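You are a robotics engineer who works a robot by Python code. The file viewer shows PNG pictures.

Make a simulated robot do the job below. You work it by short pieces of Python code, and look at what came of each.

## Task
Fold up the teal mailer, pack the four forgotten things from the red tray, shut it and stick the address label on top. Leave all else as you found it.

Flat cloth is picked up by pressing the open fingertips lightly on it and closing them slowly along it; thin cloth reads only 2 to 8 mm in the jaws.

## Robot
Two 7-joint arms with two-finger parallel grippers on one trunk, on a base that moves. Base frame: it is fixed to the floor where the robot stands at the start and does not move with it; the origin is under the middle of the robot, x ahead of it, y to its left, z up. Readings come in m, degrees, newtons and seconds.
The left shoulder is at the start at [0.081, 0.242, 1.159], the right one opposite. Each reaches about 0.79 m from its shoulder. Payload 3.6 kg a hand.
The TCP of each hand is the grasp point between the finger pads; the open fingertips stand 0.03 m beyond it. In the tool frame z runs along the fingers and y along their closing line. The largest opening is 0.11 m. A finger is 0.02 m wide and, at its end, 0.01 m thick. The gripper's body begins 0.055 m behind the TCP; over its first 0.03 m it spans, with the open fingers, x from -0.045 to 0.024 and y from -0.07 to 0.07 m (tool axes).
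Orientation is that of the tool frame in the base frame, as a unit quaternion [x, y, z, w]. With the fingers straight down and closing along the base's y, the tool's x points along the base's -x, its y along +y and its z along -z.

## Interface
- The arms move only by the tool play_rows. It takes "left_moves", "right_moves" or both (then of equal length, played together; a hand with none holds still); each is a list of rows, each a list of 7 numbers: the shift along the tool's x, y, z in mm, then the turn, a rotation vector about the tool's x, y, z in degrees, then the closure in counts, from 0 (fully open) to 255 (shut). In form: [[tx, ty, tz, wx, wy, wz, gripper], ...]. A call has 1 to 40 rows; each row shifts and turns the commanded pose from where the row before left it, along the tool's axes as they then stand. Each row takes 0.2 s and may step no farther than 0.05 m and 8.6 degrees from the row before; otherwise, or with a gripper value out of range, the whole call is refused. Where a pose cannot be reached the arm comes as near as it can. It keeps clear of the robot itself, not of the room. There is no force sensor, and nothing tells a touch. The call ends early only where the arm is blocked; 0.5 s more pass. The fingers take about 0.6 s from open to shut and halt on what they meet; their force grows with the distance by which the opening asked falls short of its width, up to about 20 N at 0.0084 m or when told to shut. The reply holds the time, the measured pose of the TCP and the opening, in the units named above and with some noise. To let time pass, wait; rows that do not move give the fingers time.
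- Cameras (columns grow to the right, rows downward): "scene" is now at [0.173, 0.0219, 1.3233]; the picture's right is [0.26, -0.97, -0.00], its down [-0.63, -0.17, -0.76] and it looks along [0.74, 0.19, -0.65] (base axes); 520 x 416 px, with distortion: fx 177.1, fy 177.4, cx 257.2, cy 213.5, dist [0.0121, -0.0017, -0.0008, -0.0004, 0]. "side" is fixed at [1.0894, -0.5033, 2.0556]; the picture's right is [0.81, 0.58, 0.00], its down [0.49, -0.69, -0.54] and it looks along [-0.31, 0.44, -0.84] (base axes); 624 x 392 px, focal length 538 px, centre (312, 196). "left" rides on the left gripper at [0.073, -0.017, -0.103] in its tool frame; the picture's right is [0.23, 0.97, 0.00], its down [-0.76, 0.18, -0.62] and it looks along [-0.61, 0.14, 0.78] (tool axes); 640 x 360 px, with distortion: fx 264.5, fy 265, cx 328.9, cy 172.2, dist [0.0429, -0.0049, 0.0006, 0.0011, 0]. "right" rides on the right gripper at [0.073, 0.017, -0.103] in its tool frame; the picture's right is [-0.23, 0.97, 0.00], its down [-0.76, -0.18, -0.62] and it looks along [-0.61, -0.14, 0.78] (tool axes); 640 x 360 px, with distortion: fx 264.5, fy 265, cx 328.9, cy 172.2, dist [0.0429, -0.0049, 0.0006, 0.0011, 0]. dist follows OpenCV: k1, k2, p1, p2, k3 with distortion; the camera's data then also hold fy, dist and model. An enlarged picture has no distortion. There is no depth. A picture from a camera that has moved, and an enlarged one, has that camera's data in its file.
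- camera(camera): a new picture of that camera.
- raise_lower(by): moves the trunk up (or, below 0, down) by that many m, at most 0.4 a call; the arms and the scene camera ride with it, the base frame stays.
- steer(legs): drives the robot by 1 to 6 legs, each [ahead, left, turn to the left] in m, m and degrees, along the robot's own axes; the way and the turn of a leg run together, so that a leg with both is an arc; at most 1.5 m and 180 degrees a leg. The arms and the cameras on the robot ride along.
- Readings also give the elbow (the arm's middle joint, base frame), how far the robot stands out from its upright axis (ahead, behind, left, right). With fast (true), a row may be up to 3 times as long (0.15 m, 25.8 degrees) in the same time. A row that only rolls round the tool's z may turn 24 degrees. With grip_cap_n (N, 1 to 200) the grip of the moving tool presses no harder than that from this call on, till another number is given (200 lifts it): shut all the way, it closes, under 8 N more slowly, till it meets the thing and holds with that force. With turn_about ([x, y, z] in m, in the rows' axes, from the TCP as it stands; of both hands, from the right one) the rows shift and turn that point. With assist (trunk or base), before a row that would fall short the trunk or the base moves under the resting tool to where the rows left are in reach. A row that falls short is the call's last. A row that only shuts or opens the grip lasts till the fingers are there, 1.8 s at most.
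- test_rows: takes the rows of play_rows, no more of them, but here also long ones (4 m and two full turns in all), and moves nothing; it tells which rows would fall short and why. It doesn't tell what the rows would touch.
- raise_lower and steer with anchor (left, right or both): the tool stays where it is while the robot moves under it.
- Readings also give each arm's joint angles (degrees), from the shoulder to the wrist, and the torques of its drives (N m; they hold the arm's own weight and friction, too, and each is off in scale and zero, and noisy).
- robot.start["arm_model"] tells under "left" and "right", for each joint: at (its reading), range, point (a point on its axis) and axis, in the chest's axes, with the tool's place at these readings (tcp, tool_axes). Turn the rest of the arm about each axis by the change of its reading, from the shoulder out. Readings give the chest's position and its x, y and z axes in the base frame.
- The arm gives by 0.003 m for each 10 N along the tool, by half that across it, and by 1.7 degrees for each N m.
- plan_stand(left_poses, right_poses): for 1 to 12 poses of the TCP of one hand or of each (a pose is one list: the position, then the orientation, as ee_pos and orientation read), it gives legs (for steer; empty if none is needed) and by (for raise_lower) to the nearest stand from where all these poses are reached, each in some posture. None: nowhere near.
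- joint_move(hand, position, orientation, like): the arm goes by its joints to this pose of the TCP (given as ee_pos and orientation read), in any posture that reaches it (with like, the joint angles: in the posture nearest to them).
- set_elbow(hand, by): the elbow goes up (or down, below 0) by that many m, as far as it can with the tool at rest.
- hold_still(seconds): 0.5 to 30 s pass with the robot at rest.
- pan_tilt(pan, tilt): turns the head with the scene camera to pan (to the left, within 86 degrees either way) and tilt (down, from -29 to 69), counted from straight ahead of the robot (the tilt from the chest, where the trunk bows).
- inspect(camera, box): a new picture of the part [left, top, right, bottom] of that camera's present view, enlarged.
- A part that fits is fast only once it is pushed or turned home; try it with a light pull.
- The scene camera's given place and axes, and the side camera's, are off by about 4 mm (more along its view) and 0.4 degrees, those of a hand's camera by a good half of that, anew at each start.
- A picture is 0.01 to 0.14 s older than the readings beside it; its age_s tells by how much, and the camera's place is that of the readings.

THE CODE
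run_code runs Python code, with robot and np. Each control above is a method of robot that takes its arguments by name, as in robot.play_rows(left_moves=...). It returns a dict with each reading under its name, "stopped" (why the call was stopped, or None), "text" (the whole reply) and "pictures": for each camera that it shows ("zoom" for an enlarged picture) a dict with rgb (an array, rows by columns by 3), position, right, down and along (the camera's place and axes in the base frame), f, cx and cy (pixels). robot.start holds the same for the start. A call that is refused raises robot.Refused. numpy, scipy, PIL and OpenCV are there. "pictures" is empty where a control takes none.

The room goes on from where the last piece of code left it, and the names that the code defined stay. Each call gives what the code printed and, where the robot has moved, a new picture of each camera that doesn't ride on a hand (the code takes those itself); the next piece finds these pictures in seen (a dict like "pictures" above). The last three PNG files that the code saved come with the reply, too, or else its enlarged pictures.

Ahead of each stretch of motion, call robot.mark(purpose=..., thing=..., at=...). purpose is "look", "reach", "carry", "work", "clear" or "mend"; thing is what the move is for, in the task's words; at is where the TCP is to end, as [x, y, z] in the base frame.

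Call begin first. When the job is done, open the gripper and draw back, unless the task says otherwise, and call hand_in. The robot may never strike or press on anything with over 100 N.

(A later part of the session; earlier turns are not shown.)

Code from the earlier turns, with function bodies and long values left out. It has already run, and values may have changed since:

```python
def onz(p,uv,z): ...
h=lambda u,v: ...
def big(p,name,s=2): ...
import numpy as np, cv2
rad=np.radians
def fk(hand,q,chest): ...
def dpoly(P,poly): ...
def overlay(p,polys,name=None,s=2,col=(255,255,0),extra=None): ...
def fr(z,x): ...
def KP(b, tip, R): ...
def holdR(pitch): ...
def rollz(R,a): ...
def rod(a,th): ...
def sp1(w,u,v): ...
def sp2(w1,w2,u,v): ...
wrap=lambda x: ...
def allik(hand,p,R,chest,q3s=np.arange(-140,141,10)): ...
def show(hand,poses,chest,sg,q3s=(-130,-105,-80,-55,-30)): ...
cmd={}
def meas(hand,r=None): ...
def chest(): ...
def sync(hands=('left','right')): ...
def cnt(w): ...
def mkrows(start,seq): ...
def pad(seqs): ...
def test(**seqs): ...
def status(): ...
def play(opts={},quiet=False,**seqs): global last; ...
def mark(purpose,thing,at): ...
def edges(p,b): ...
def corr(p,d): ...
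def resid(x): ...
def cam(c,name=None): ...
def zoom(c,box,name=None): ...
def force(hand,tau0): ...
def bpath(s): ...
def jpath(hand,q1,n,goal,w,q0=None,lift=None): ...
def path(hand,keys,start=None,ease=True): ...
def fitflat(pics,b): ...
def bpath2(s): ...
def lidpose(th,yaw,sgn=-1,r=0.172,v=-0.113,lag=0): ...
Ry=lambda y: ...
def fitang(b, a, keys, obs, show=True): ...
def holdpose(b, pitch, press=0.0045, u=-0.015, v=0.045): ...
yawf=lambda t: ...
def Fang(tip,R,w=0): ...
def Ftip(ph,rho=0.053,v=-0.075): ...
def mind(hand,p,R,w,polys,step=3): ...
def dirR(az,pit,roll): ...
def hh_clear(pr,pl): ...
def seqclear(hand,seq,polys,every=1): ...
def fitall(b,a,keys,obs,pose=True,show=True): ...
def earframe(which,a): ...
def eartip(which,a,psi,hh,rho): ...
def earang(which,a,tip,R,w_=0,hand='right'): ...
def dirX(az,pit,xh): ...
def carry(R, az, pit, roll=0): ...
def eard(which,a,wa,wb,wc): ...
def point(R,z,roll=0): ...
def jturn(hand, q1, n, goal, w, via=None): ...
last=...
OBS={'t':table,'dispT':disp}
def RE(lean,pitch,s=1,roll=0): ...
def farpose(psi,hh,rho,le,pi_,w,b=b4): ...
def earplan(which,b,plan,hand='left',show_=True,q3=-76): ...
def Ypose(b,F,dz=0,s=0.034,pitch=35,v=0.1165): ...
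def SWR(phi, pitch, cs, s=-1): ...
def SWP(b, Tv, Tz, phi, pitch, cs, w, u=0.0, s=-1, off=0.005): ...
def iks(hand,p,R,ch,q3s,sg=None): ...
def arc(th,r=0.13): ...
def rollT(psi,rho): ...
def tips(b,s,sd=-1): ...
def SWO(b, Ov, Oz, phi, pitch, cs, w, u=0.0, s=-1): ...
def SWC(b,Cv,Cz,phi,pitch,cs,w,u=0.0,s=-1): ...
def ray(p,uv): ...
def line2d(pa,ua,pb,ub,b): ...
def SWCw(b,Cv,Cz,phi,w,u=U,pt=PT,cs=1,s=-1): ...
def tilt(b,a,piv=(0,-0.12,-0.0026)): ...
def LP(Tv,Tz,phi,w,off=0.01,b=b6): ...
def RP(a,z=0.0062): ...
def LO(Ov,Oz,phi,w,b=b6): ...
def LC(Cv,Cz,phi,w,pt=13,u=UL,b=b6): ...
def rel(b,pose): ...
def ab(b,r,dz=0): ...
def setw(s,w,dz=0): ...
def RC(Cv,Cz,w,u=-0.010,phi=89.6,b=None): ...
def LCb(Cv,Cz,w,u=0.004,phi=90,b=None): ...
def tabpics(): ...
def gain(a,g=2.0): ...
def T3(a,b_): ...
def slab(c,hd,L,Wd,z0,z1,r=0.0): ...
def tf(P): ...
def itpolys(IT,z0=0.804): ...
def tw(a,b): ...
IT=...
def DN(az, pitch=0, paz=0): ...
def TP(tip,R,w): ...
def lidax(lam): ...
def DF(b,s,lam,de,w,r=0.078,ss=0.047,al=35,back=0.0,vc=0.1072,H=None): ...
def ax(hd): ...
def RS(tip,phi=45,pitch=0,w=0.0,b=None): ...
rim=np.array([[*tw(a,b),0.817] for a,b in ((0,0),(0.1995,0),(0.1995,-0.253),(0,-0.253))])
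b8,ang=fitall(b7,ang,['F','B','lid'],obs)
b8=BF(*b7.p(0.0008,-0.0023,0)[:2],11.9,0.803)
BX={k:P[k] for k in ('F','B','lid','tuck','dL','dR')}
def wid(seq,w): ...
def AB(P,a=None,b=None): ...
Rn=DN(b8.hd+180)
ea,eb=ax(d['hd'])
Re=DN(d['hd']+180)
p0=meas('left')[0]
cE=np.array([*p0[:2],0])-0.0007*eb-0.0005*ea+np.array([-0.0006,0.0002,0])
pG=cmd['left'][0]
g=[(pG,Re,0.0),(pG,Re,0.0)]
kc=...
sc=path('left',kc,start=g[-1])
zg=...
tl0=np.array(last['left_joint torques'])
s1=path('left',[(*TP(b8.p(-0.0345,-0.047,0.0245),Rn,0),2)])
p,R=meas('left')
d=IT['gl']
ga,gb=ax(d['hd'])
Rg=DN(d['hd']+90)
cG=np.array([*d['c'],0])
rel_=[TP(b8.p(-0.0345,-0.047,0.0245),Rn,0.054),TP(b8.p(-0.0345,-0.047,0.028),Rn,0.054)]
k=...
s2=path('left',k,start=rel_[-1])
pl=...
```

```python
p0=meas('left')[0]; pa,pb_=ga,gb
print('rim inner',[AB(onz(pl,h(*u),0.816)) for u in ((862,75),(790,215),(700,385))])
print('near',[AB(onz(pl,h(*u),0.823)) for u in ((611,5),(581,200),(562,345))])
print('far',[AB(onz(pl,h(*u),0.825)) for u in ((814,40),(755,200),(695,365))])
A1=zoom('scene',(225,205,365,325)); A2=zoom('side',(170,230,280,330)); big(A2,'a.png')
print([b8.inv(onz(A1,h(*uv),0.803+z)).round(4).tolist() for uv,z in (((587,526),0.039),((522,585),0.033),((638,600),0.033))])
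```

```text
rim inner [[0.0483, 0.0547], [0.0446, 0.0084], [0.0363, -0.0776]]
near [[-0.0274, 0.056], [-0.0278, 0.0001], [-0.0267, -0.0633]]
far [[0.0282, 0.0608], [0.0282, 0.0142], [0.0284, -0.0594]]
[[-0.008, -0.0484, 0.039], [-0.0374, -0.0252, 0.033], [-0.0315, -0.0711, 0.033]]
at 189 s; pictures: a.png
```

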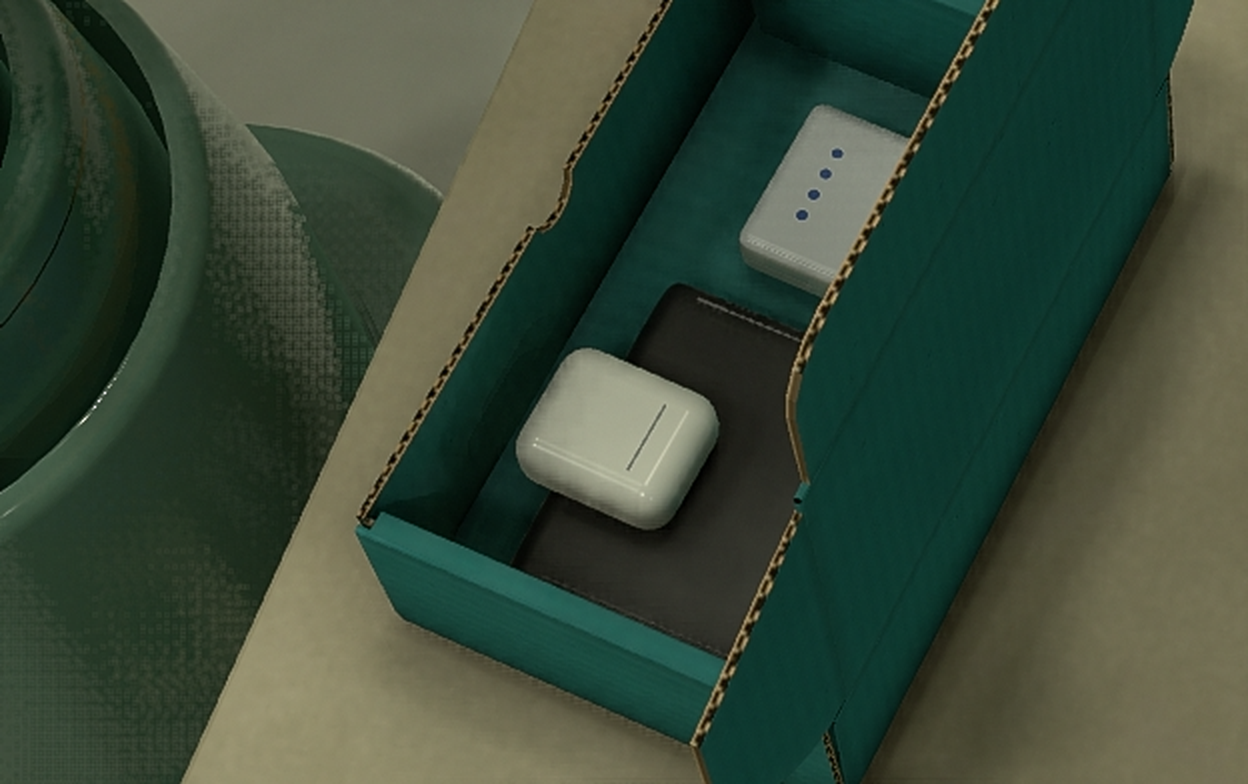

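```python
cG=np.array([*p0[:2],0])-0.0005*ga+0.001*gb+np.array([0.0008,0.0003,0])
s1=wid(path('left',[(*TP(cG+[0,0,0.8172],Rg,0.063),4)]),0.063)
play(left=s1); p,R=meas('left'); print(AB(p),p[2]-0.03); zg=p[2]-0.03
Rq=DN(b8.hd+90,12,b8.hd)
pG=cmd['left'][0]; g=[(pG,Rg,0.0),(pG,Rg,0.0)]
kc=[(pG+[-0.002,-0.003,0.045],Rg,0,2),(*TP([0.545,0.32,0.922],DN(116,2,12),0),3),(*TP(b8.p(0.005,0.10,0.122),DN(104,10,12),0),7),(*TP(b8.p(0.022,0.002,0.100),Rq,0),4),(*TP(b8.p(0.0265,0.0,0.050),Rq,0),3)]
sc=path('left',kc,start=g[-1]); print(len(sc))
seqclear('left',wid(sc,0.055),{**BX,**OBS})
if 0.811<zg<0.8185 and test(left=g+sc):
    mark('carry','glasses case',TP(b8.p(0.027,0.0,0.0345),Rq,0)[0])
    play(left=g); zg=meas('left')[0][2]-0.03
    if 0.048<last['left_gripper_width']<0.059:
        play(left=sc)
        big(cam('left'),'a.png'); big(zoom('scene',(225,205,365,325)),'b.png'); big(zoom('side',(170,185,330,345)),'c.png')
        p,R=meas('left'); print(b8.inv(p+0.03*R[:,2]).round(4),zg)
```

```text
t 190.4 stopped: None chest [0.2349, -0.2321, 1.161]
left [0.5343 0.4067 0.8455] err mm [-2.2  0.9 -1.7] deg [-0.   0.4 -0. ] w 0.0629 q [72, 68, -73, 67, 112, -93, -47] tau [15.77, 8.25, 5.5, 0.1, -0.1, -0.05, 0.11]
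right [ 0.7636 -0.3559  1.019 ] err mm [-1.  -1.   1.3] deg [ 0.  -0.1  0. ] w 0.0002 q [93, 54, -80, 83, -79, 86, -92] tau [15.29, -0.05, 7.17, 0.25, 0.55, 0.07, 0.07]
[-0.0011, 0.0027] 0.8155
21
0:t.37/t.122 1:t.62/t.147 2:t.87/t.172 3:t.110/dispT.166 4:dispT.113/dispT.153 5:dispT.82/dispT.139 6:dispT.54/dispT.133 7:dispT.45/label.130 8:dispT.44/dL.114 9:label.43/dL.82 10:dispT.45/dL.46 11:dL.39/dL.33 12:dL.38/lid.26 13:lid.36/tuck.25 14:lid.33/lid.23 15:lid.29/lid.19 16:lid.24/lid.15 17:lid.20/lid.12 18:lid.18/lid.10 19:B.16/lid.8 20:B.15/lid.7
left_moves 23 max step 47 mm 1.8 deg
every row is in reach
t 191.2 stopped: None chest [0.2348, -0.2321, 1.161]
left [0.5359 0.4051 0.8456] err mm [-0.6 -0.7 -1.6] deg [ 0.1  0.1 -0. ] w 0.0544 q [72, 69, -72, 68, 112, -93, -47] tau [16.53, 8.03, 5.5, -0.46, -0.03, -0.22, 0.1]
right [ 0.7635 -0.3559  1.0191] err mm [-1.1 -1.   1.4] deg [ 0.  -0.1  0. ] w 0.0002 q [93, 54, -80, 83, -79, 86, -92] tau [15.25, 0.05, 7.62, 0.46, 0.54, 0.07, 0.08]
t 195.9 stopped: None chest [0.2351, -0.2323, 1.1608]
left [ 0.6531 -0.1415  0.8807] err mm [-0.3 -2.  -1.6] deg [-0.   0.2 -0.1] w 0.0544 q [84, 13, -88, 95, 97, -107, 26] tau [20.87, -2.05, 5.64, 0.31, -0.28, -0.18, 0.03]
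right [ 0.7637 -0.3561  1.019 ] err mm [-0.9 -1.2  1.3] deg [ 0.  -0.1  0. ] w 0.0002 q [93, 54, -80, 83, -79, 86, -92] tau [15.45, -0.03, 7.36, 0.21, 0.65, 0.04, 0.12]
[ 0.0257 -0.0019  0.0483] 0.8156
at 196 s; pictures: scene, side, a.png, b.png, c.png
```

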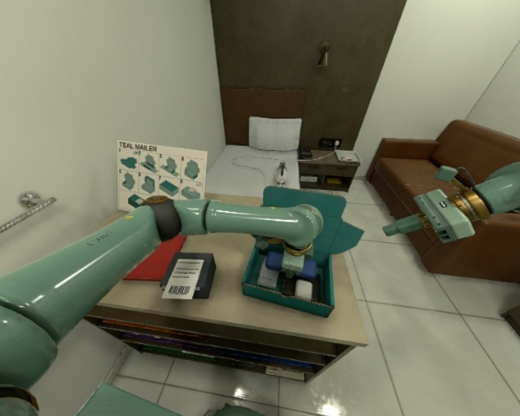

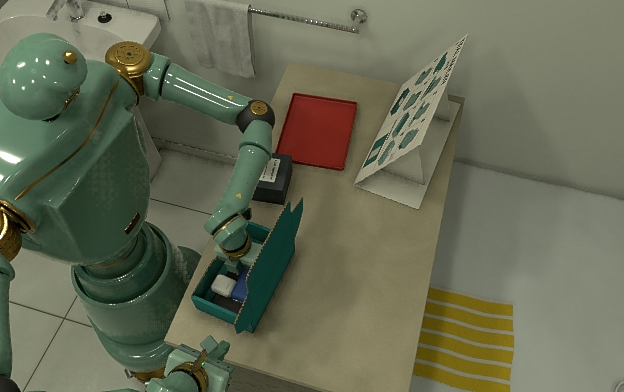

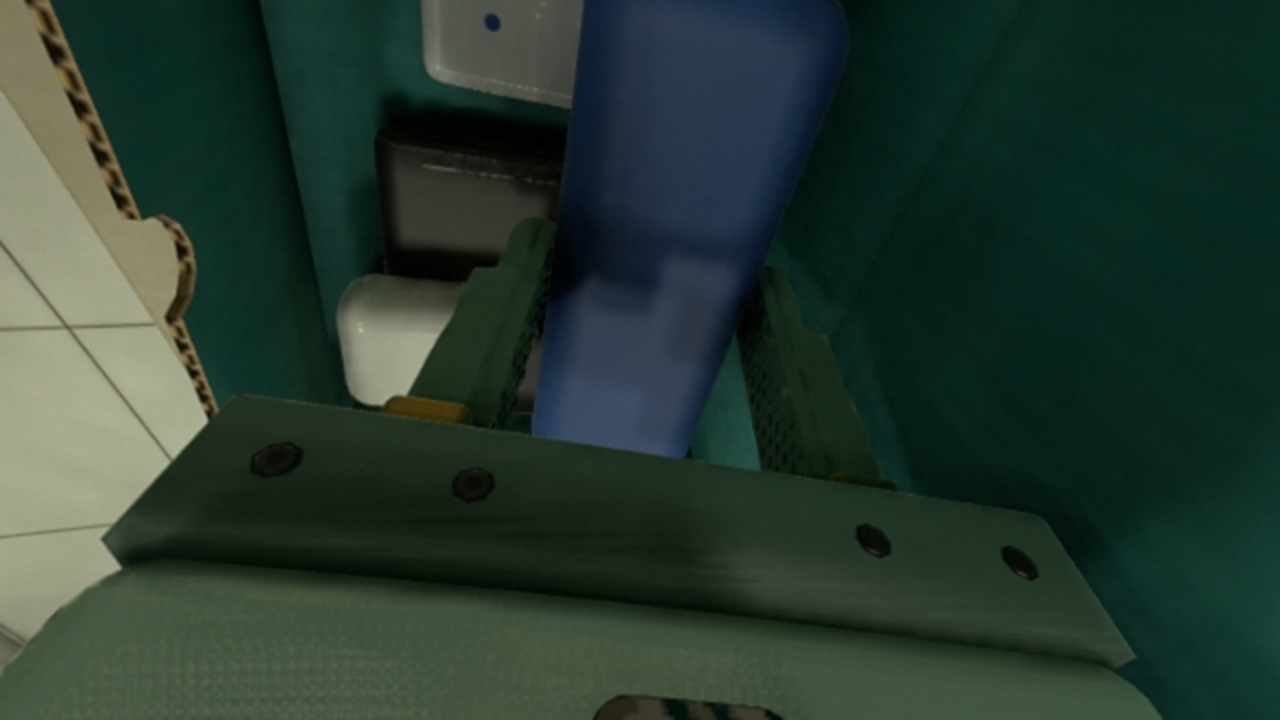

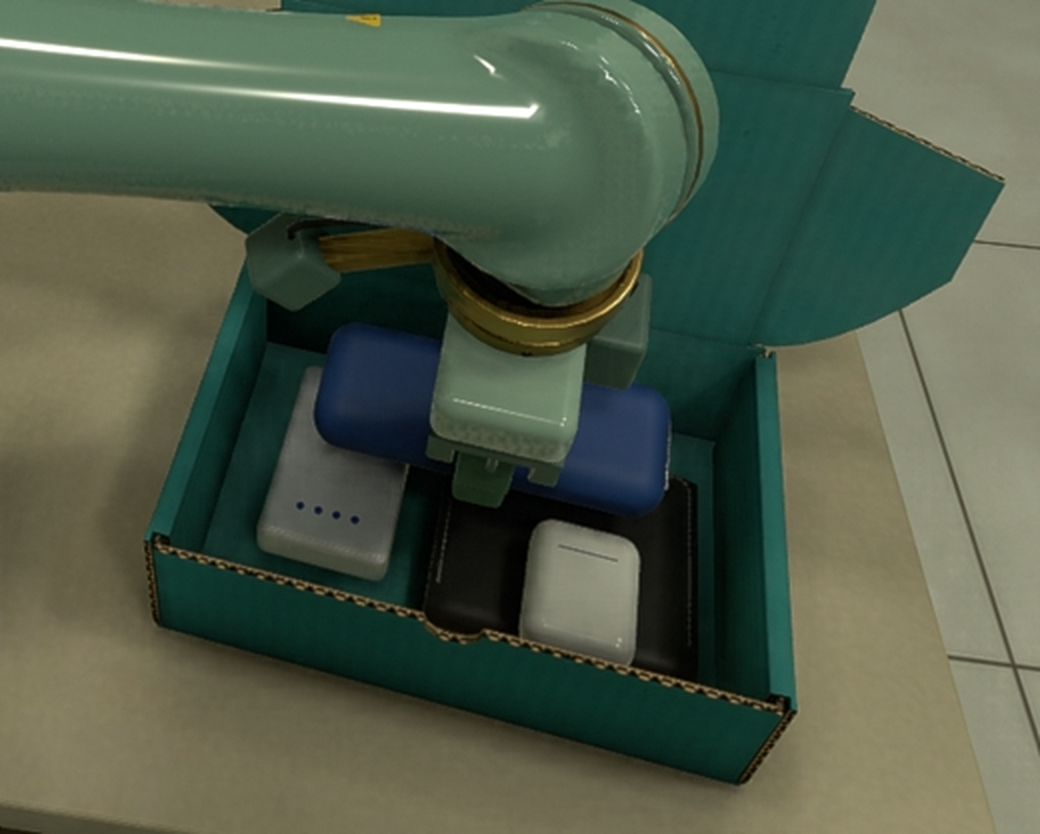

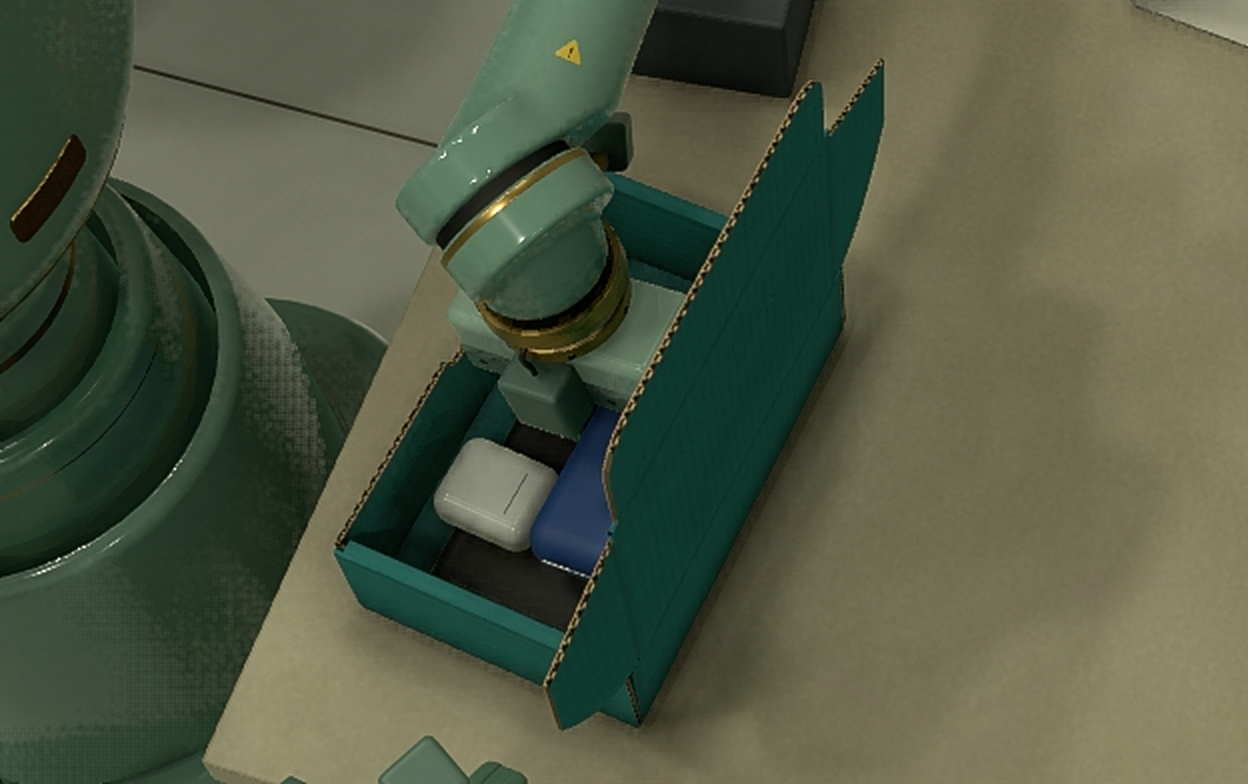

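```python
HL=np.array([0.0797,0,0.0714])
def DFh(b,s,lam,dh,dp,w,off=(0,0,0),r=0.078,ss=0.047,al=35,vc=0.1072):
    er,en=lidax(lam); E=lambda de: s*np.cos(rad(de))*np.array([0,1,0])+np.sin(rad(de))*en
    es=E(dh); z=-np.cos(rad(al))*er-np.sin(rad(al))*es; x=np.sin(rad(al))*er-np.cos(rad(al))*es
    t=0.013; ref=HL+[0,s*vc,0]+(r+t*np.cos(rad(al)))*er+(ss+t*np.sin(rad(al)))*E(dp)+np.array(off)
    return (*KP(b,ref+t*z,fr(z,x)),w)
L0=0.7
dn=path('left',[(*TP(b8.p(0.027,0.001,0.0352),Rq,0),2)])
rel_=[setw(dn[-1],0.066),setw(dn[-1],0.066,0.003)]
k=[(*TP(b8.p(0.008,0.008,0.100),DN(100,12,12),0.06),3),(*TP(b8.p(-0.035,0.115,0.175),DN(25,14,-20),0.045),9),(*DFh(b8,1,L0,32,0,0.036,(-0.035,0.058,0.036)),8),(*DFh(b8,1,L0,32,0,0.036,(0,0.036,0.018)),2)]
s2=path('left',k,start=rel_[-1]); print(len(s2)); seqclear('left',s2,{**BX,**OBS})
s3=path('left',[(*DFh(b8,1,L0,32,0,0.036),3)],start=s2[-1]); seqclear('left',s3,BX)
s4=[DFh(b8,1,L0,32,dp,w) for dp,w in ((4,0.020),(13,0.013),(23,0.007),(32,0.0),(32,0.0))]
des=np.linspace(32,96,10)[1:]; s5=[DFh(b8,1,L0,d_,d_,0) for d_ in des]
lams=[3,8,14,21,28,35,41,45,47]; s6=[DFh(b8,1,l,96,96,0) for l in lams]
ch=chest()
for s in (s2[-1],s3[-1],s5[4],s5[-1],s6[3],s6[-1]): print(iks('left',s[0],s[1],ch,[-110,-95,-80,-65],-1))
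test(left=dn+rel_+s2+s3+s4)
test(left=s2[2::4]+s3[-1:]+s4[-1:]+s5+s6)
seqclear('left',s5+s6,{**{k:BX[k] for k in('F','wL','wR')},**OBS},every=2)
```

```text
29
0:lid.15/lid.11 1:lid.25/lid.19 2:lid.32/lid.25 3:lid.38/lid.31 4:lid.43/tuck.36 5:lid.51/tuck.41 6:lid.56/tuck.46 7:lid.62/tuck.52 8:lid.69/tuck.58 9:lid.75/tuck.65 10:lid.81/tuck.72 11:wL.87/tuck.80 12:wL.90/tuck.82 13:wL.95/tuck.81 14:wL.99/tuck.78 15:lid.99/tuck.81 16:dL.97/tuck.85 17:dL.87/tuck.89 18:dL.79/tuck.95 19:dL.72/tuck.101 20:dL.66/tuck.108 21:dL.61/tuck.114 22:dL.59/tuck.120 23:dL.57/dL.124 24:dL.55/dL.123 25:dL.52/dL.122 26:dL.49/dL.119 27:dL.31/dL.99 28:dL.11/dL.80
0:dL.9/dL.70 1:dL.9/dL.56 2:dL.9/dL.49
[[114, 57, -110, 106, 118, -53, 179], [103, 59, -95, 106, 115, -61, -177], [91, 59, -80, 106, 112, -69, -174], [80, 57, -65, 106, 110, -78, -171]]
[[112, 53, -110, 107, 111, -50, -175], [100, 54, -95, 107, 108, -59, -171], [88, 54, -80, 107, 106, -67, -168], [77, 52, -65, 107, 104, -77, -166]]
[[112, 46, -110, 129, 75, -71, -89], [99, 48, -95, 129, 77, -81, -92], [86, 48, -80, 129, 79, -91, -94], [73, 45, -65, 129, 81, -101, -96]]
[[114, 29, -110, 125, 86, -97, -43], [99, 32, -95, 125, 88, -112, -44], [85, 31, -80, 125, 90, -127, -44], [71, 27, -65, 125, 92, -143, -44]]
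[[95, 28, -110, 136, 66, -128, -17], [79, 31, -95, 136, 62, -135, -27], [64, 31, -80, 136, 56, -139, -40], [48, 26, -65, 136, 45, -138, -57]]
[[64, 29, -110, 127, 17, -140, -21], [50, 32, -95, 127, -2, -124, -42], [35, 31, -80, 127, -16, -109, -59], [20, 27, -65, 127, -28, -94, -75]]
left_moves 41 max step 26 mm 8.1 deg
every row is in reach
left_moves 27 max step 77 mm 29.8 deg
every row is in reach
0:wL.78/dispT.121 2:wL.73/dispT.123 4:wL.70/wL.122 6:wL.69/wL.118 8:wL.69/wL.118 10:wL.62/wL.100 12:wL.45/wL.65 14:wL.25/wL.31 16:wL.10/F.19 17:wL.6/F.18
at 196 s; pictures: scene, side
```

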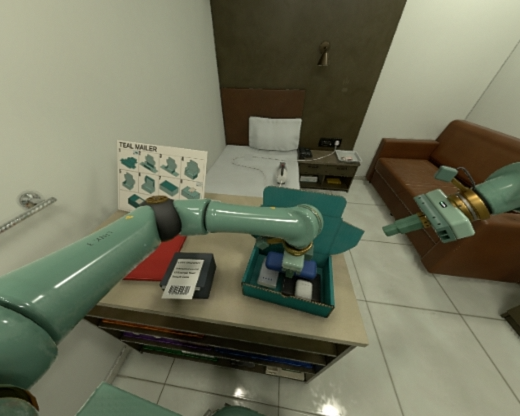

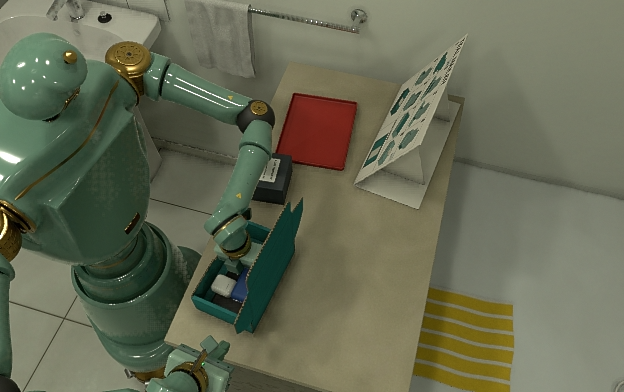

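```python
def armclear(hand,q,ch,polys,rad_=(0.055,0.047,0.05)):
    P_,Q_,pts,axs=fk(hand,np.array(q,float),ch); S_,E_,W_=pts[1],pts[3],pts[5]
    out=[]
    for (a,b_),r_ in zip(((S_,E_),(E_,W_),(W_,pts[6])),rad_):
        seg=a+(b_-a)*np.linspace(0,1,25)[:,None]; d={k:dpoly(seg,v).min()-r_ for k,v in polys.items()}; k=min(d,key=d.get); out.append('%s%.0f'%(k+'.',d[k]*1e3))
    return E_.round(3).tolist(),W_.round(3).tolist(),out
ob={k:v for k,v in OBS.items()}
for nm,s in (('lam21',s6[3]),('lam35',s6[5]),('lam47',s6[-1])):
    for q in iks('left',s[0],s[1],ch,[-110,-95,-80,-65,-50],-1): print(nm,q,armclear('left',q,ch,ob))
print(last['left_elbow'], fk('left',last['left_joint angles'],ch)[2].round(3))
```

```text
lam21 [95, 28, -110, 136, 66, -128, -17] ([0.459, 0.187, 1.123], [0.443, -0.093, 1.054], ['dispT.194', 'label.159', 'dispT.141'])
lam21 [79, 31, -95, 136, 62, -135, -27] ([0.433, 0.195, 1.055], [0.442, -0.094, 1.053], ['dispT.129', 'label.131', 'dispT.141'])
lam21 [64, 31, -80, 136, 56, -139, -40] ([0.402, 0.189, 0.997], [0.444, -0.091, 1.056], ['dispT.76', 'dispT.82', 'dispT.141'])
lam21 [48, 26, -65, 136, 45, -138, -57] ([0.366, 0.158, 0.936], [0.444, -0.093, 1.056], ['label.30', 'label.35', 'dispT.143'])
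lam21 [32, 17, -50, 136, 28, -130, -82] ([0.319, 0.104, 0.882], [0.444, -0.091, 1.056], ['label.36', 'label.40', 'dispT.141'])
lam35 [77, 29, -110, 134, 45, -144, -14] ([0.431, 0.186, 1.037], [0.411, -0.098, 0.986], ['dispT.110', 'label.89', 'dispT.105'])
lam35 [62, 32, -95, 134, 29, -135, -35] ([0.389, 0.191, 0.984], [0.412, -0.097, 0.988], ['dispT.69', 'label.62', 'dispT.106'])
lam35 [46, 31, -80, 134, 15, -125, -55] ([0.342, 0.177, 0.933], [0.41, -0.1, 0.987], ['label.52', 'label.39', 'dispT.107'])
lam35 [30, 27, -65, 134, 1, -113, -75] ([0.288, 0.147, 0.89], [0.409, -0.099, 0.985], ['label.71', 'label.55', 'dispT.104'])
lam35 [15, 17, -50, 134, -12, -97, -97] ([0.234, 0.086, 0.856], [0.411, -0.1, 0.989], ['t.122', 'label.89', 'dispT.108'])
lam47 [64, 29, -110, 127, 17, -140, -21] ([0.398, 0.179, 0.982], [0.392, -0.104, 0.924], ['dispT.60', 'label.42', 't.69'])
lam47 [50, 32, -95, 127, -2, -124, -42] ([0.349, 0.183, 0.942], [0.395, -0.103, 0.925], ['dispT.55', 'label.31', 't.71'])
lam47 [35, 31, -80, 127, -16, -109, -59] ([0.297, 0.167, 0.904], [0.393, -0.105, 0.925], ['label.72', 'label.47', 't.70'])
lam47 [20, 27, -65, 127, -28, -94, -75] ([0.241, 0.137, 0.874], [0.392, -0.105, 0.924], ['t.108', 'label.78', 't.69'])
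lam47 [6, 19, -50, 127, -39, -76, -91] ([0.185, 0.087, 0.855], [0.393, -0.103, 0.924], ['t.166', 'label.98', 't.69'])
[0.4883, 0.1127, 1.0765] [[ 0.218 -0.058  1.158]
 [ 0.204  0.008  1.158]
 [ 0.285  0.047  1.133]
 [ 0.488  0.111  1.076]
 [ 0.547  0.034  1.068]
 [ 0.614 -0.15   1.067]
 [ 0.625 -0.148  1.013]]
at 196 s; pictures: none, as the robot has not moved
```

```python
DH=42
tl0=np.array(last['left_joint torques'])
play(left=dn); p,R=meas('left'); print(b8.inv(p+0.03*R[:,2]).round(4),force('left',tl0))
k=[(*TP(b8.p(0.008,0.008,0.100),DN(100,12,12),0.06),3),(*TP(b8.p(-0.035,0.115,0.175),DN(32,14,-15),0.05),8),(*DFh(b8,1,L0,DH,0,0.042,(-0.035,0.058,0.036)),8),(*DFh(b8,1,L0,DH,0,0.042,(0,0.038,0.019)),2)]
s2=path('left',k,start=rel_[-1]); print(len(s2)); seqclear('left',s2,{**BX,**OBS},every=2)
s3=path('left',[(*DFh(b8,1,L0,DH,0,0.042),3)],start=s2[-1]); seqclear('left',s3,BX)
if test(left=rel_+s2+s3):
    mark('reach','left dust flap of the teal mailer',s3[-1][0])
    play(left=rel_+s2)
    z1=zoom('scene',(225,175,385,330)); z2=zoom('side',(170,185,330,345)); pl=cam('left')
    overlay(z1,{k_:v for k_,v in b8.polys(ang).items() if k_ in('lid','dL','dR','tuck','F','B')},'a.png'); overlay(z2,{k_:v for k_,v in b8.polys(ang).items() if k_ in('lid','dL','dR','tuck','F','B')},'b.png'); overlay(pl,{k_:v for k_,v in b8.polys(ang).items() if k_ in('lid','dL','F','B','brL')},'c.png')
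```

```text
t 196.6 stopped: None chest [0.2339, -0.2317, 1.1634]
left [ 0.6528 -0.1407  0.8705] err mm [-0.9 -2.3  3. ] deg [ 0.3  0.5 -0. ] w 0.0544 q [82, 13, -87, 94, 95, -107, 24] tau [16.49, -0.44, 3.64, -0.2, 0.07, -0.21, 0.18]
right [ 0.7623 -0.3582  1.0186] err mm [-2.3 -3.3  0.9] deg [ 0.  -0.1  0. ] w 0.0002 q [93, 54, -80, 83, -79, 86, -92] tau [15.2, -0.06, 7.11, 0.28, 0.54, 0.07, 0.12]
[ 0.0254 -0.0009  0.0381] [ 1.8 -1.6  7.8]
27
0:lid.15/lid.11 2:lid.32/lid.25 4:lid.44/tuck.37 6:lid.58/tuck.48 8:lid.70/tuck.61 10:lid.84/tuck.75 12:lid.93/tuck.87 14:lid.95/tuck.90 16:dL.89/tuck.98 18:dL.72/tuck.109 20:dL.63/tuck.121 22:dL.60/dL.125 24:dL.49/dL.118 26:dL.9/dL.80
0:dL.7/dL.70 1:dL.7/dL.57 2:dL.7/dL.49
left_moves 32 max step 26 mm 8.5 deg
every row is in reach
t 203.1 stopped: None chest [0.234, -0.2311, 1.1615]
left [0.6601 0.0735 0.9935] err mm [-1.2 -0.1 -2.4] deg [-0.3  0.2  0.1] w 0.0415 q [56, 45, -33, 111, 101, -102, -152] tau [17.5, 5.5, 5.59, 1.83, -0.15, 0.36, 0.16]
right [ 0.7627 -0.3561  1.0184] err mm [-1.9 -1.2  0.7] deg [ 0.  -0.1  0. ] w 0.0002 q [93, 54, -80, 83, -79, 86, -92] tau [15.3, -0.39, 7.2, 0.19, 0.58, 0.12, 0.08]
at 203 s; pictures: scene, side, a.png, b.png, c.png
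```

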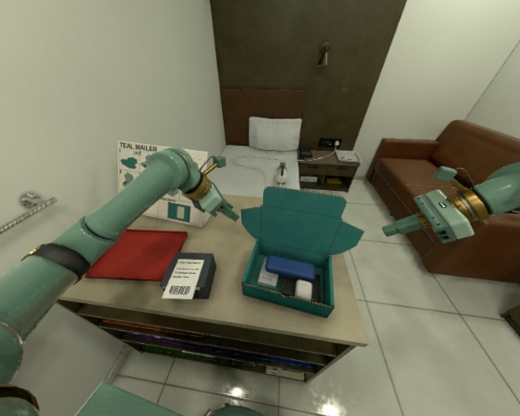

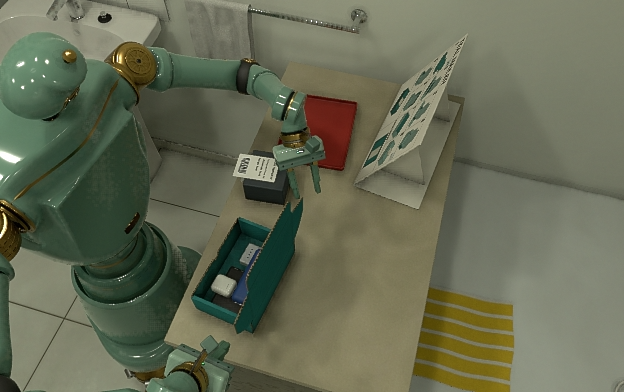

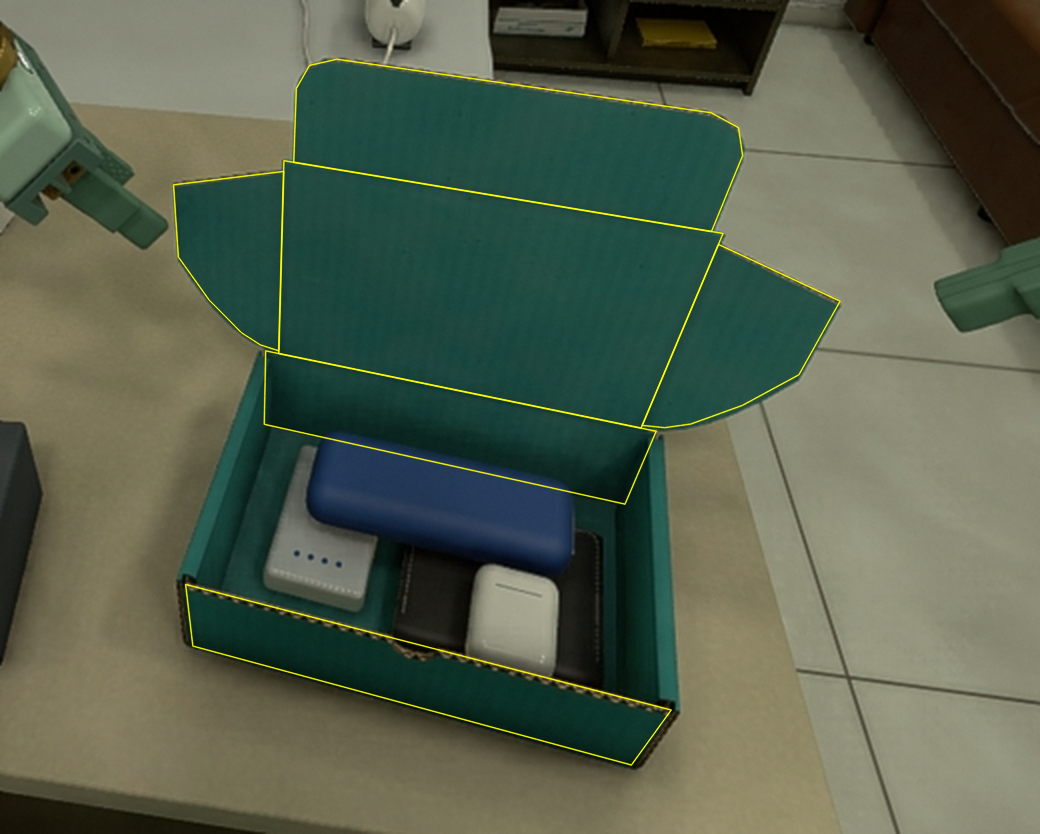

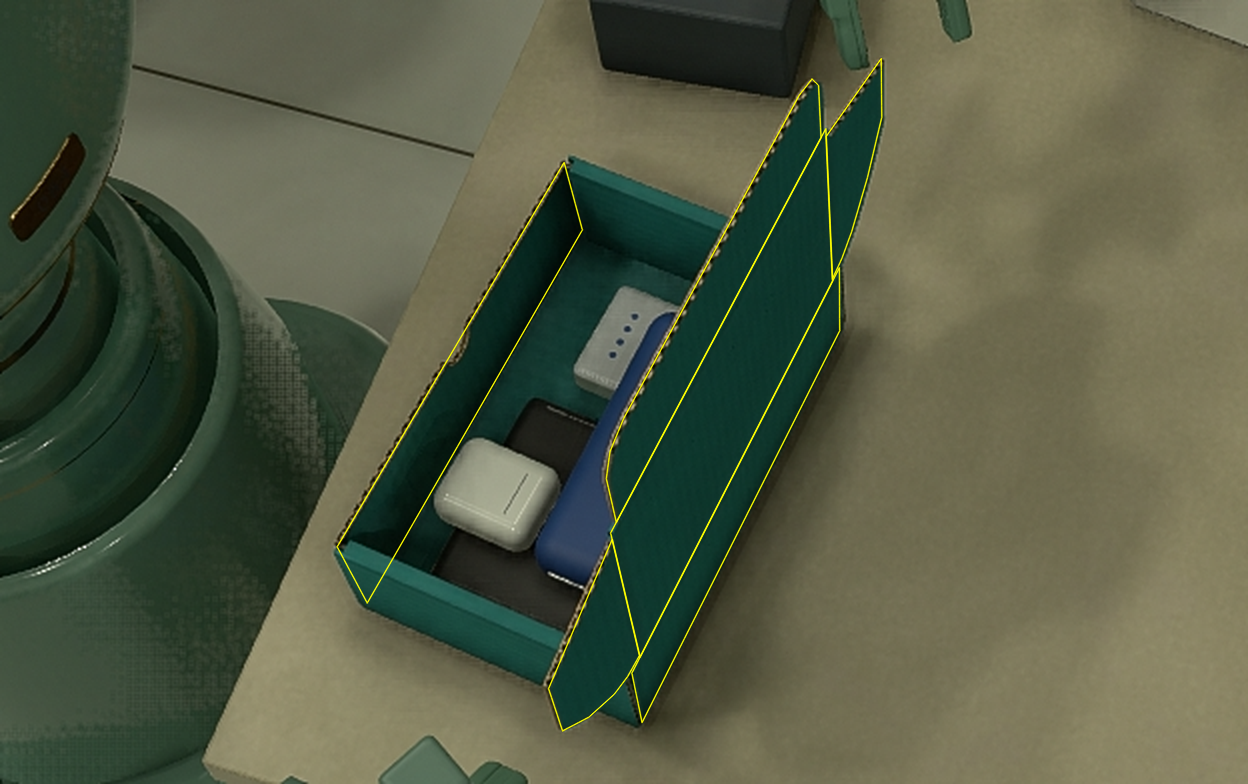

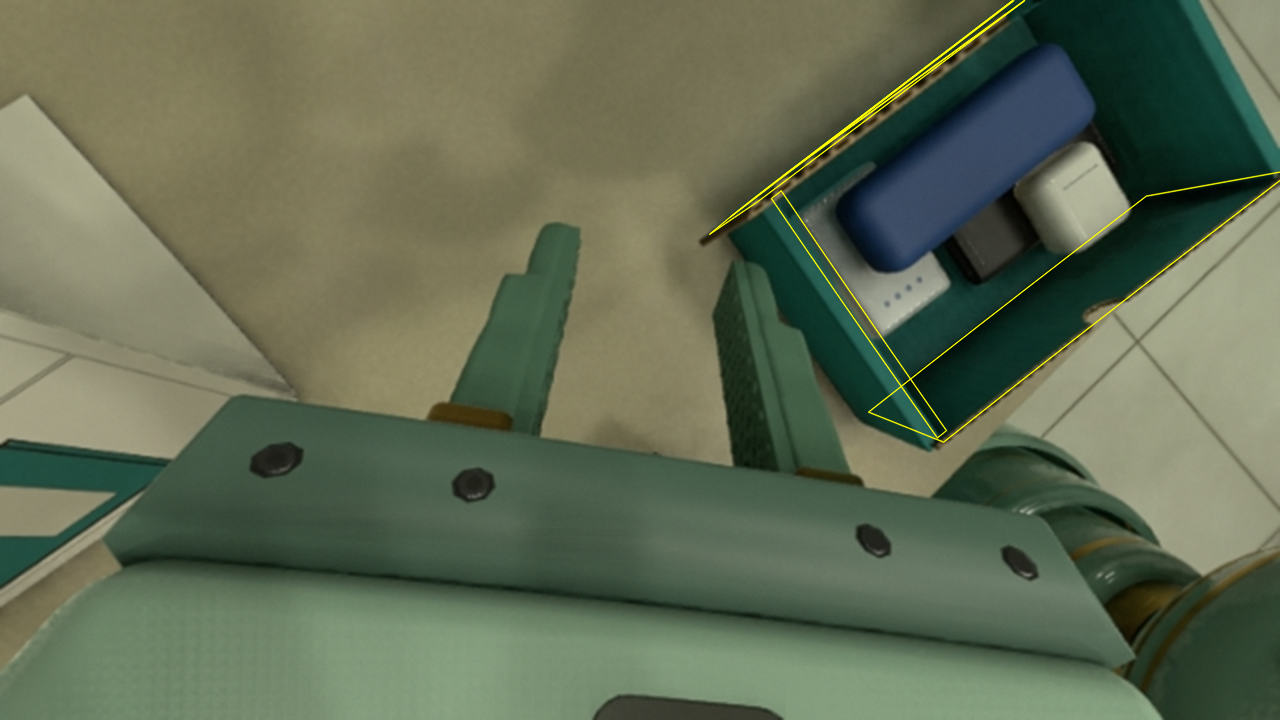

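```python
def RPush(b,lam,de,r=0.10,ss=0.042,gap=0.0,phi=45,pitch=0,vc=0.1072):
    er,en=lidax(lam); v=np.array([0,1,0.]); es=-np.cos(rad(de))*v+np.sin(rad(de))*en; n=-np.sin(rad(de))*v-np.cos(rad(de))*en
    R=b.R.T@RS([0,0,0],phi,pitch,b=b)[1]; nt=R.T@n
    cs=[np.array([x,y,-0.0035]) for x in(-0.01,0.01) for y in(-0.0065,0.0065)]
    m=min(c@nt for c in cs)-0.0035*np.hypot(nt[1],nt[2])
    tip=HL+[0,-vc,0]+r*er+ss*es+(0.0013+gap-m)*n
    return (*KP(b,tip,R),0.0)
s4=[DFh(b8,1,L0,DH,dp,w) for dp,w in ((3,0.028),(12,0.019),(22,0.012),(33,0.006),(DH,0.0),(DH,0.0))]
rA=path('right',[(*RS([0.100,-0.185,0.183],45,0,b=b8),3),(*RPush(b8,L0,0,gap=0.008,ss=0.047),4),(*RPush(b8,L0,0,gap=0.003,ss=0.047),2)])
u_=np.linspace(0,1,11)[1:]; e_=0.5*u_+0.5*u_*u_*(3-2*u_)
s5=[DFh(b8,1,L0,d_,d_,0) for d_ in DH+(96-DH)*e_]
rB=[RPush(b8,L0,96*x,ss=0.047-0.007*x) for x in e_]
lams=[2.5,7,13,20,27,34,40,44.5,46]; s6=[DFh(b8,1,l,96,96,0) for l in lams]; rC=[RPush(b8,l,96,ss=0.040,pitch=l*0.2) for l in lams]
print(len(s3+s4),len(rA)); seqclear('right',rA,BX)
for i in (0,3,6,9):
    P=b8.polys({**ang,'dR':96*e_[i]}); seqclear('right',rB[i:i+1],{k:P[k] for k in('dR','lid','tuck')})
for i in (4,8):
    P=b8.polys({**ang,'dR':96,'dL':96,'lid':lams[i]+1.7}); seqclear('right',rC[i:i+1],{**{k:P[k] for k in('dR','lid','tuck')},'wR':BX['wR']})
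test(left=s3+s4+s5+s6,right=rA+rB+rC)
```

```text
9 9
0:dR.30/dR.115 1:dR.21/dR.104 2:dR.14/dR.95 3:dR.11/dR.86 4:dR.11/dR.77 5:dR.8/dR.70 6:dR.4/dR.67 7:dR.2/dR.66 8:dR.1/dR.67
0:dR.0/dR.67
0:dR.0/dR.71
0:dR.1/tuck.70
0:dR.1/tuck.56
0:dR.1/tuck.52
0:dR.1/lid.54
left_moves 28 max step 19 mm 7.0 deg
right_moves 28 max step 14 mm 1.4 deg
every row is in reach
at 203 s; pictures: scene, side
```

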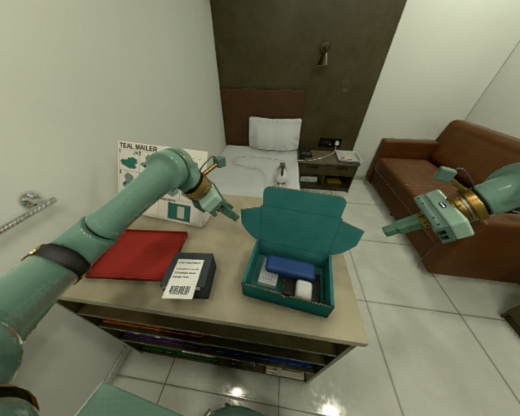

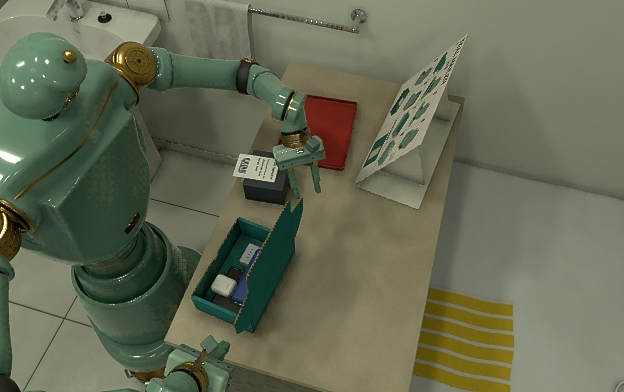

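```python
L0=-0.7
s3=path('left',[(*DFh(b8,1,L0,DH,0,0.042,(0,0,0.002)),3)])
s4=[DFh(b8,1,L0,DH,dp,w,(0,0,0.002)) for dp,w in ((3,0.028),(12,0.019),(22,0.012),(33,0.006),(DH,0.0),(DH,0.0))]
rA=path('right',[(*RS([0.104,-0.185,0.183],45,0,b=b8),3),(*RPush(b8,L0,0,gap=0.011,ss=0.047),4),(*RPush(b8,L0,0,gap=0.008,ss=0.047),2)])
mark('work','dust flaps of the teal mailer',s5[-1][0])
play(left=s3+s4,right=rA)
def look(a,keys=('lid','dL','dR','tuck','F','B'),b=None,third='left'):
    global z1,z2,pl
    b=b or b8; z1=zoom('scene',(215,165,395,335)); z2=zoom('side',(160,175,340,355)); pl=cam(third); P={k_:v for k_,v in b.polys(a).items() if k_ in keys}
    overlay(z1,P,'a.png'); overlay(z2,P,'b.png'); overlay(pl,P,'c.png')
look({**ang,'dL':DH})
```

```text
t 205.2 stopped: None chest [0.2355, -0.232, 1.1617]
left [0.637  0.016  0.9781] err mm [-1.8  0.2 -1.4] deg [-0.3 -0.  -0.1] w 0.0027 q [55, 42, -37, 119, 96, -103, -141] tau [16.48, 4.28, 4.88, 1.73, -0.08, 0.29, 0.09]
right [ 0.7663 -0.2942  0.9949] err mm [-1.6  0.4 -0.5] deg [ 0.  -0.1  0.1] w 0.0002 q [90, 46, -80, 82, -81, 80, -85] tau [15.91, 0.19, 7.31, 0.47, 0.62, -0.07, 0.07]
at 205 s; pictures: scene, side, a.png, b.png, c.png
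```

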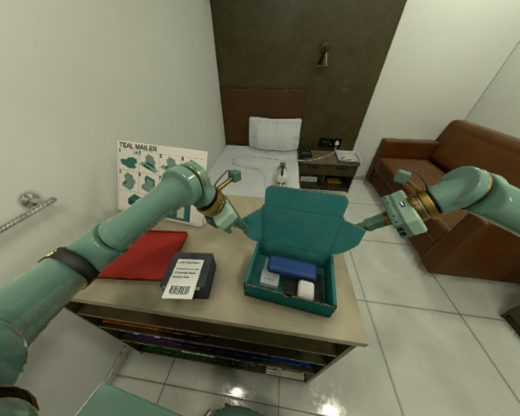

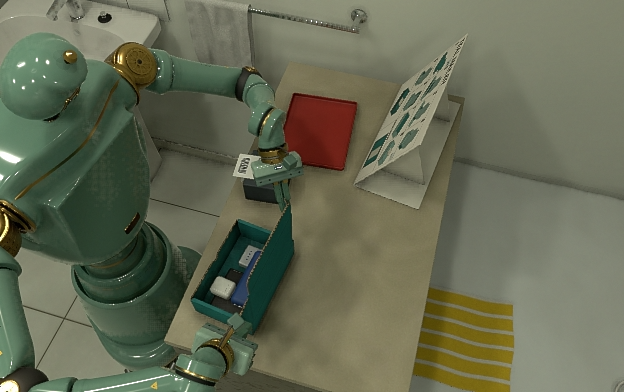

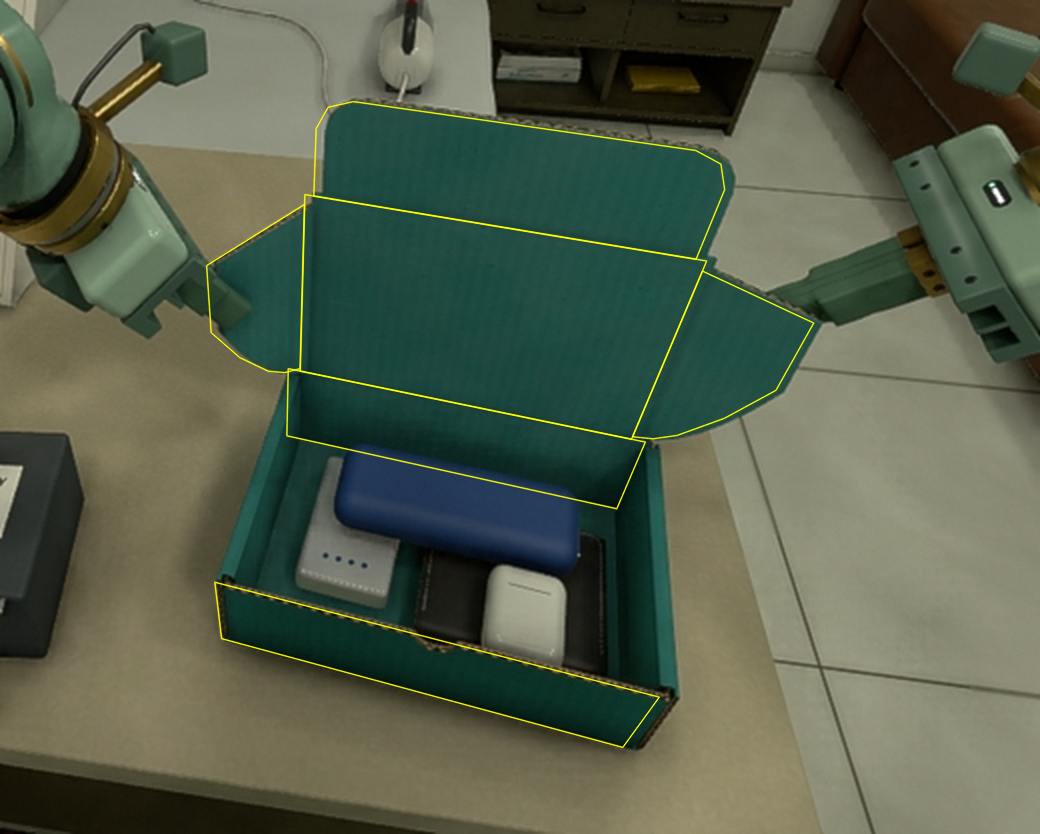

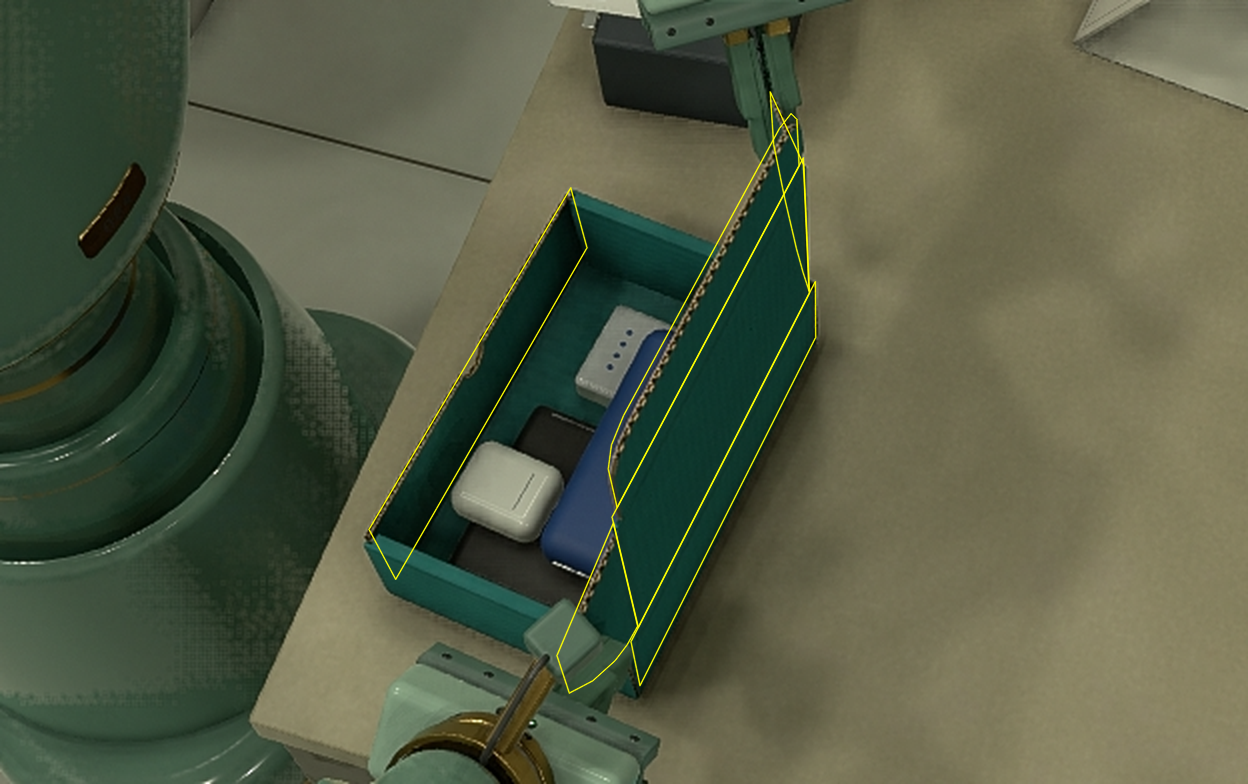

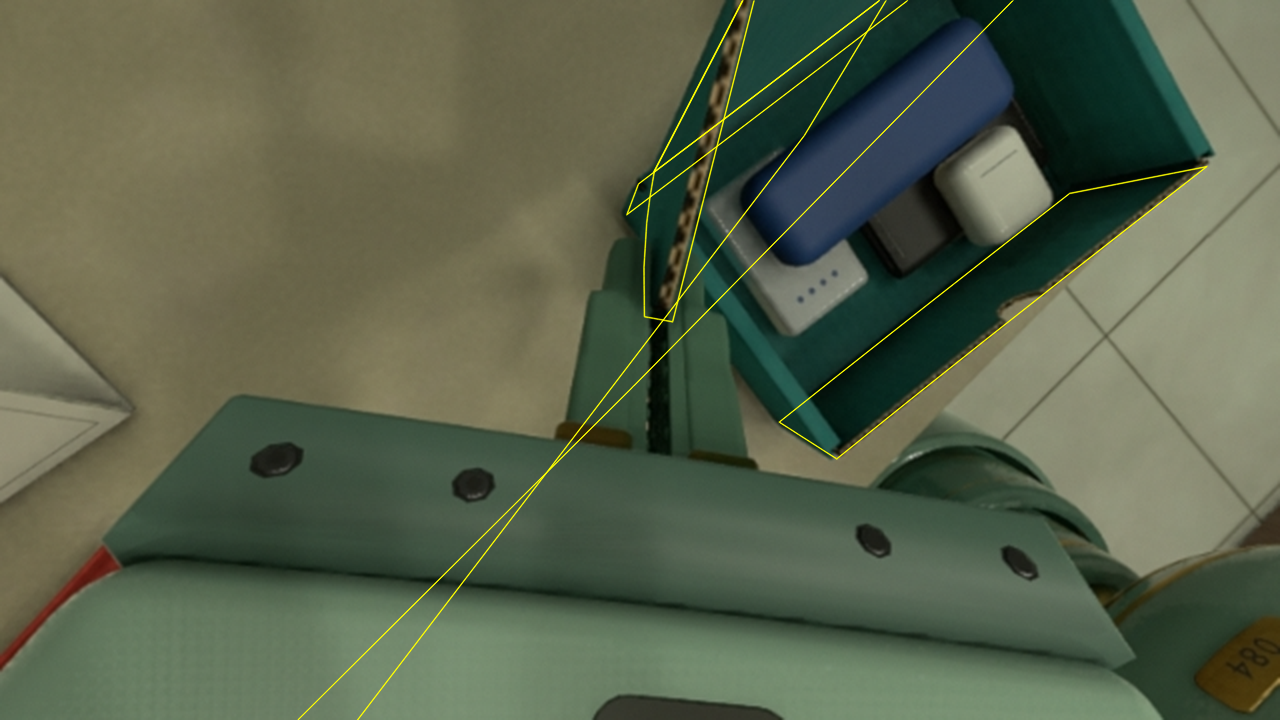

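```python
big(z1,'a.png')
for nm,uv,z in (('ridge L out',(220,577),.073),('ridge R out',(678,697),.073),('out FL',(226,637),-.002),('out FR',(640,748),-.002),('ridge R back',(661,447),.073)):
    print(nm,b8.inv(onz(z1,h(*uv),0.803+z)).round(4))
obs=[(z1,'dR',5,h(821,324)),(z1,'lid',2,h(313,196)),(z1,'lid',3,h(715,260)),(z1,'F',2,h(227,583)),(z1,'F',3,h(670,699)),(z2,'SR',1,h(637,697)),(z2,'SR',3,h(365,541)),(z2,'F',2,h(569,193)),(z2,'lid',3,h(616,519)),(z1,'dL',5,h(215,267)),(pl,'F',2,h(838,452)),(pl,'F',3,h(1203,160))]
b9,a9=fitall(b8,{**ang,'dL':DH},['B','lid','dL'],obs); print(b8.inv(b9.c))
```

```text
ridge L out [-0.076   0.1132  0.073 ]
ridge R out [-0.0771 -0.1236  0.073 ]
out FL [-0.074   0.1136 -0.002 ]
out FR [-0.0735 -0.1251 -0.002 ]
ridge R back [ 0.076  -0.1242  0.073 ]
[ 0.6357 -0.1469 11.9318] {'B': 92.3, 'lid': -5.0, 'dL': 44.5} res mm [-0.2 -0.3 -0.9 -1.3 -1.   0.2 -3.4 -0.9 -2.1 -1.9  1.4 -0.2  1.  -1.1
  0.5  0.3 -2.4  3.7 -0.   0.   2.1  0.   5.6 -0.2]
[ 0.00135461 -0.00360821  0.        ]
at 205 s; pictures: a.png
```

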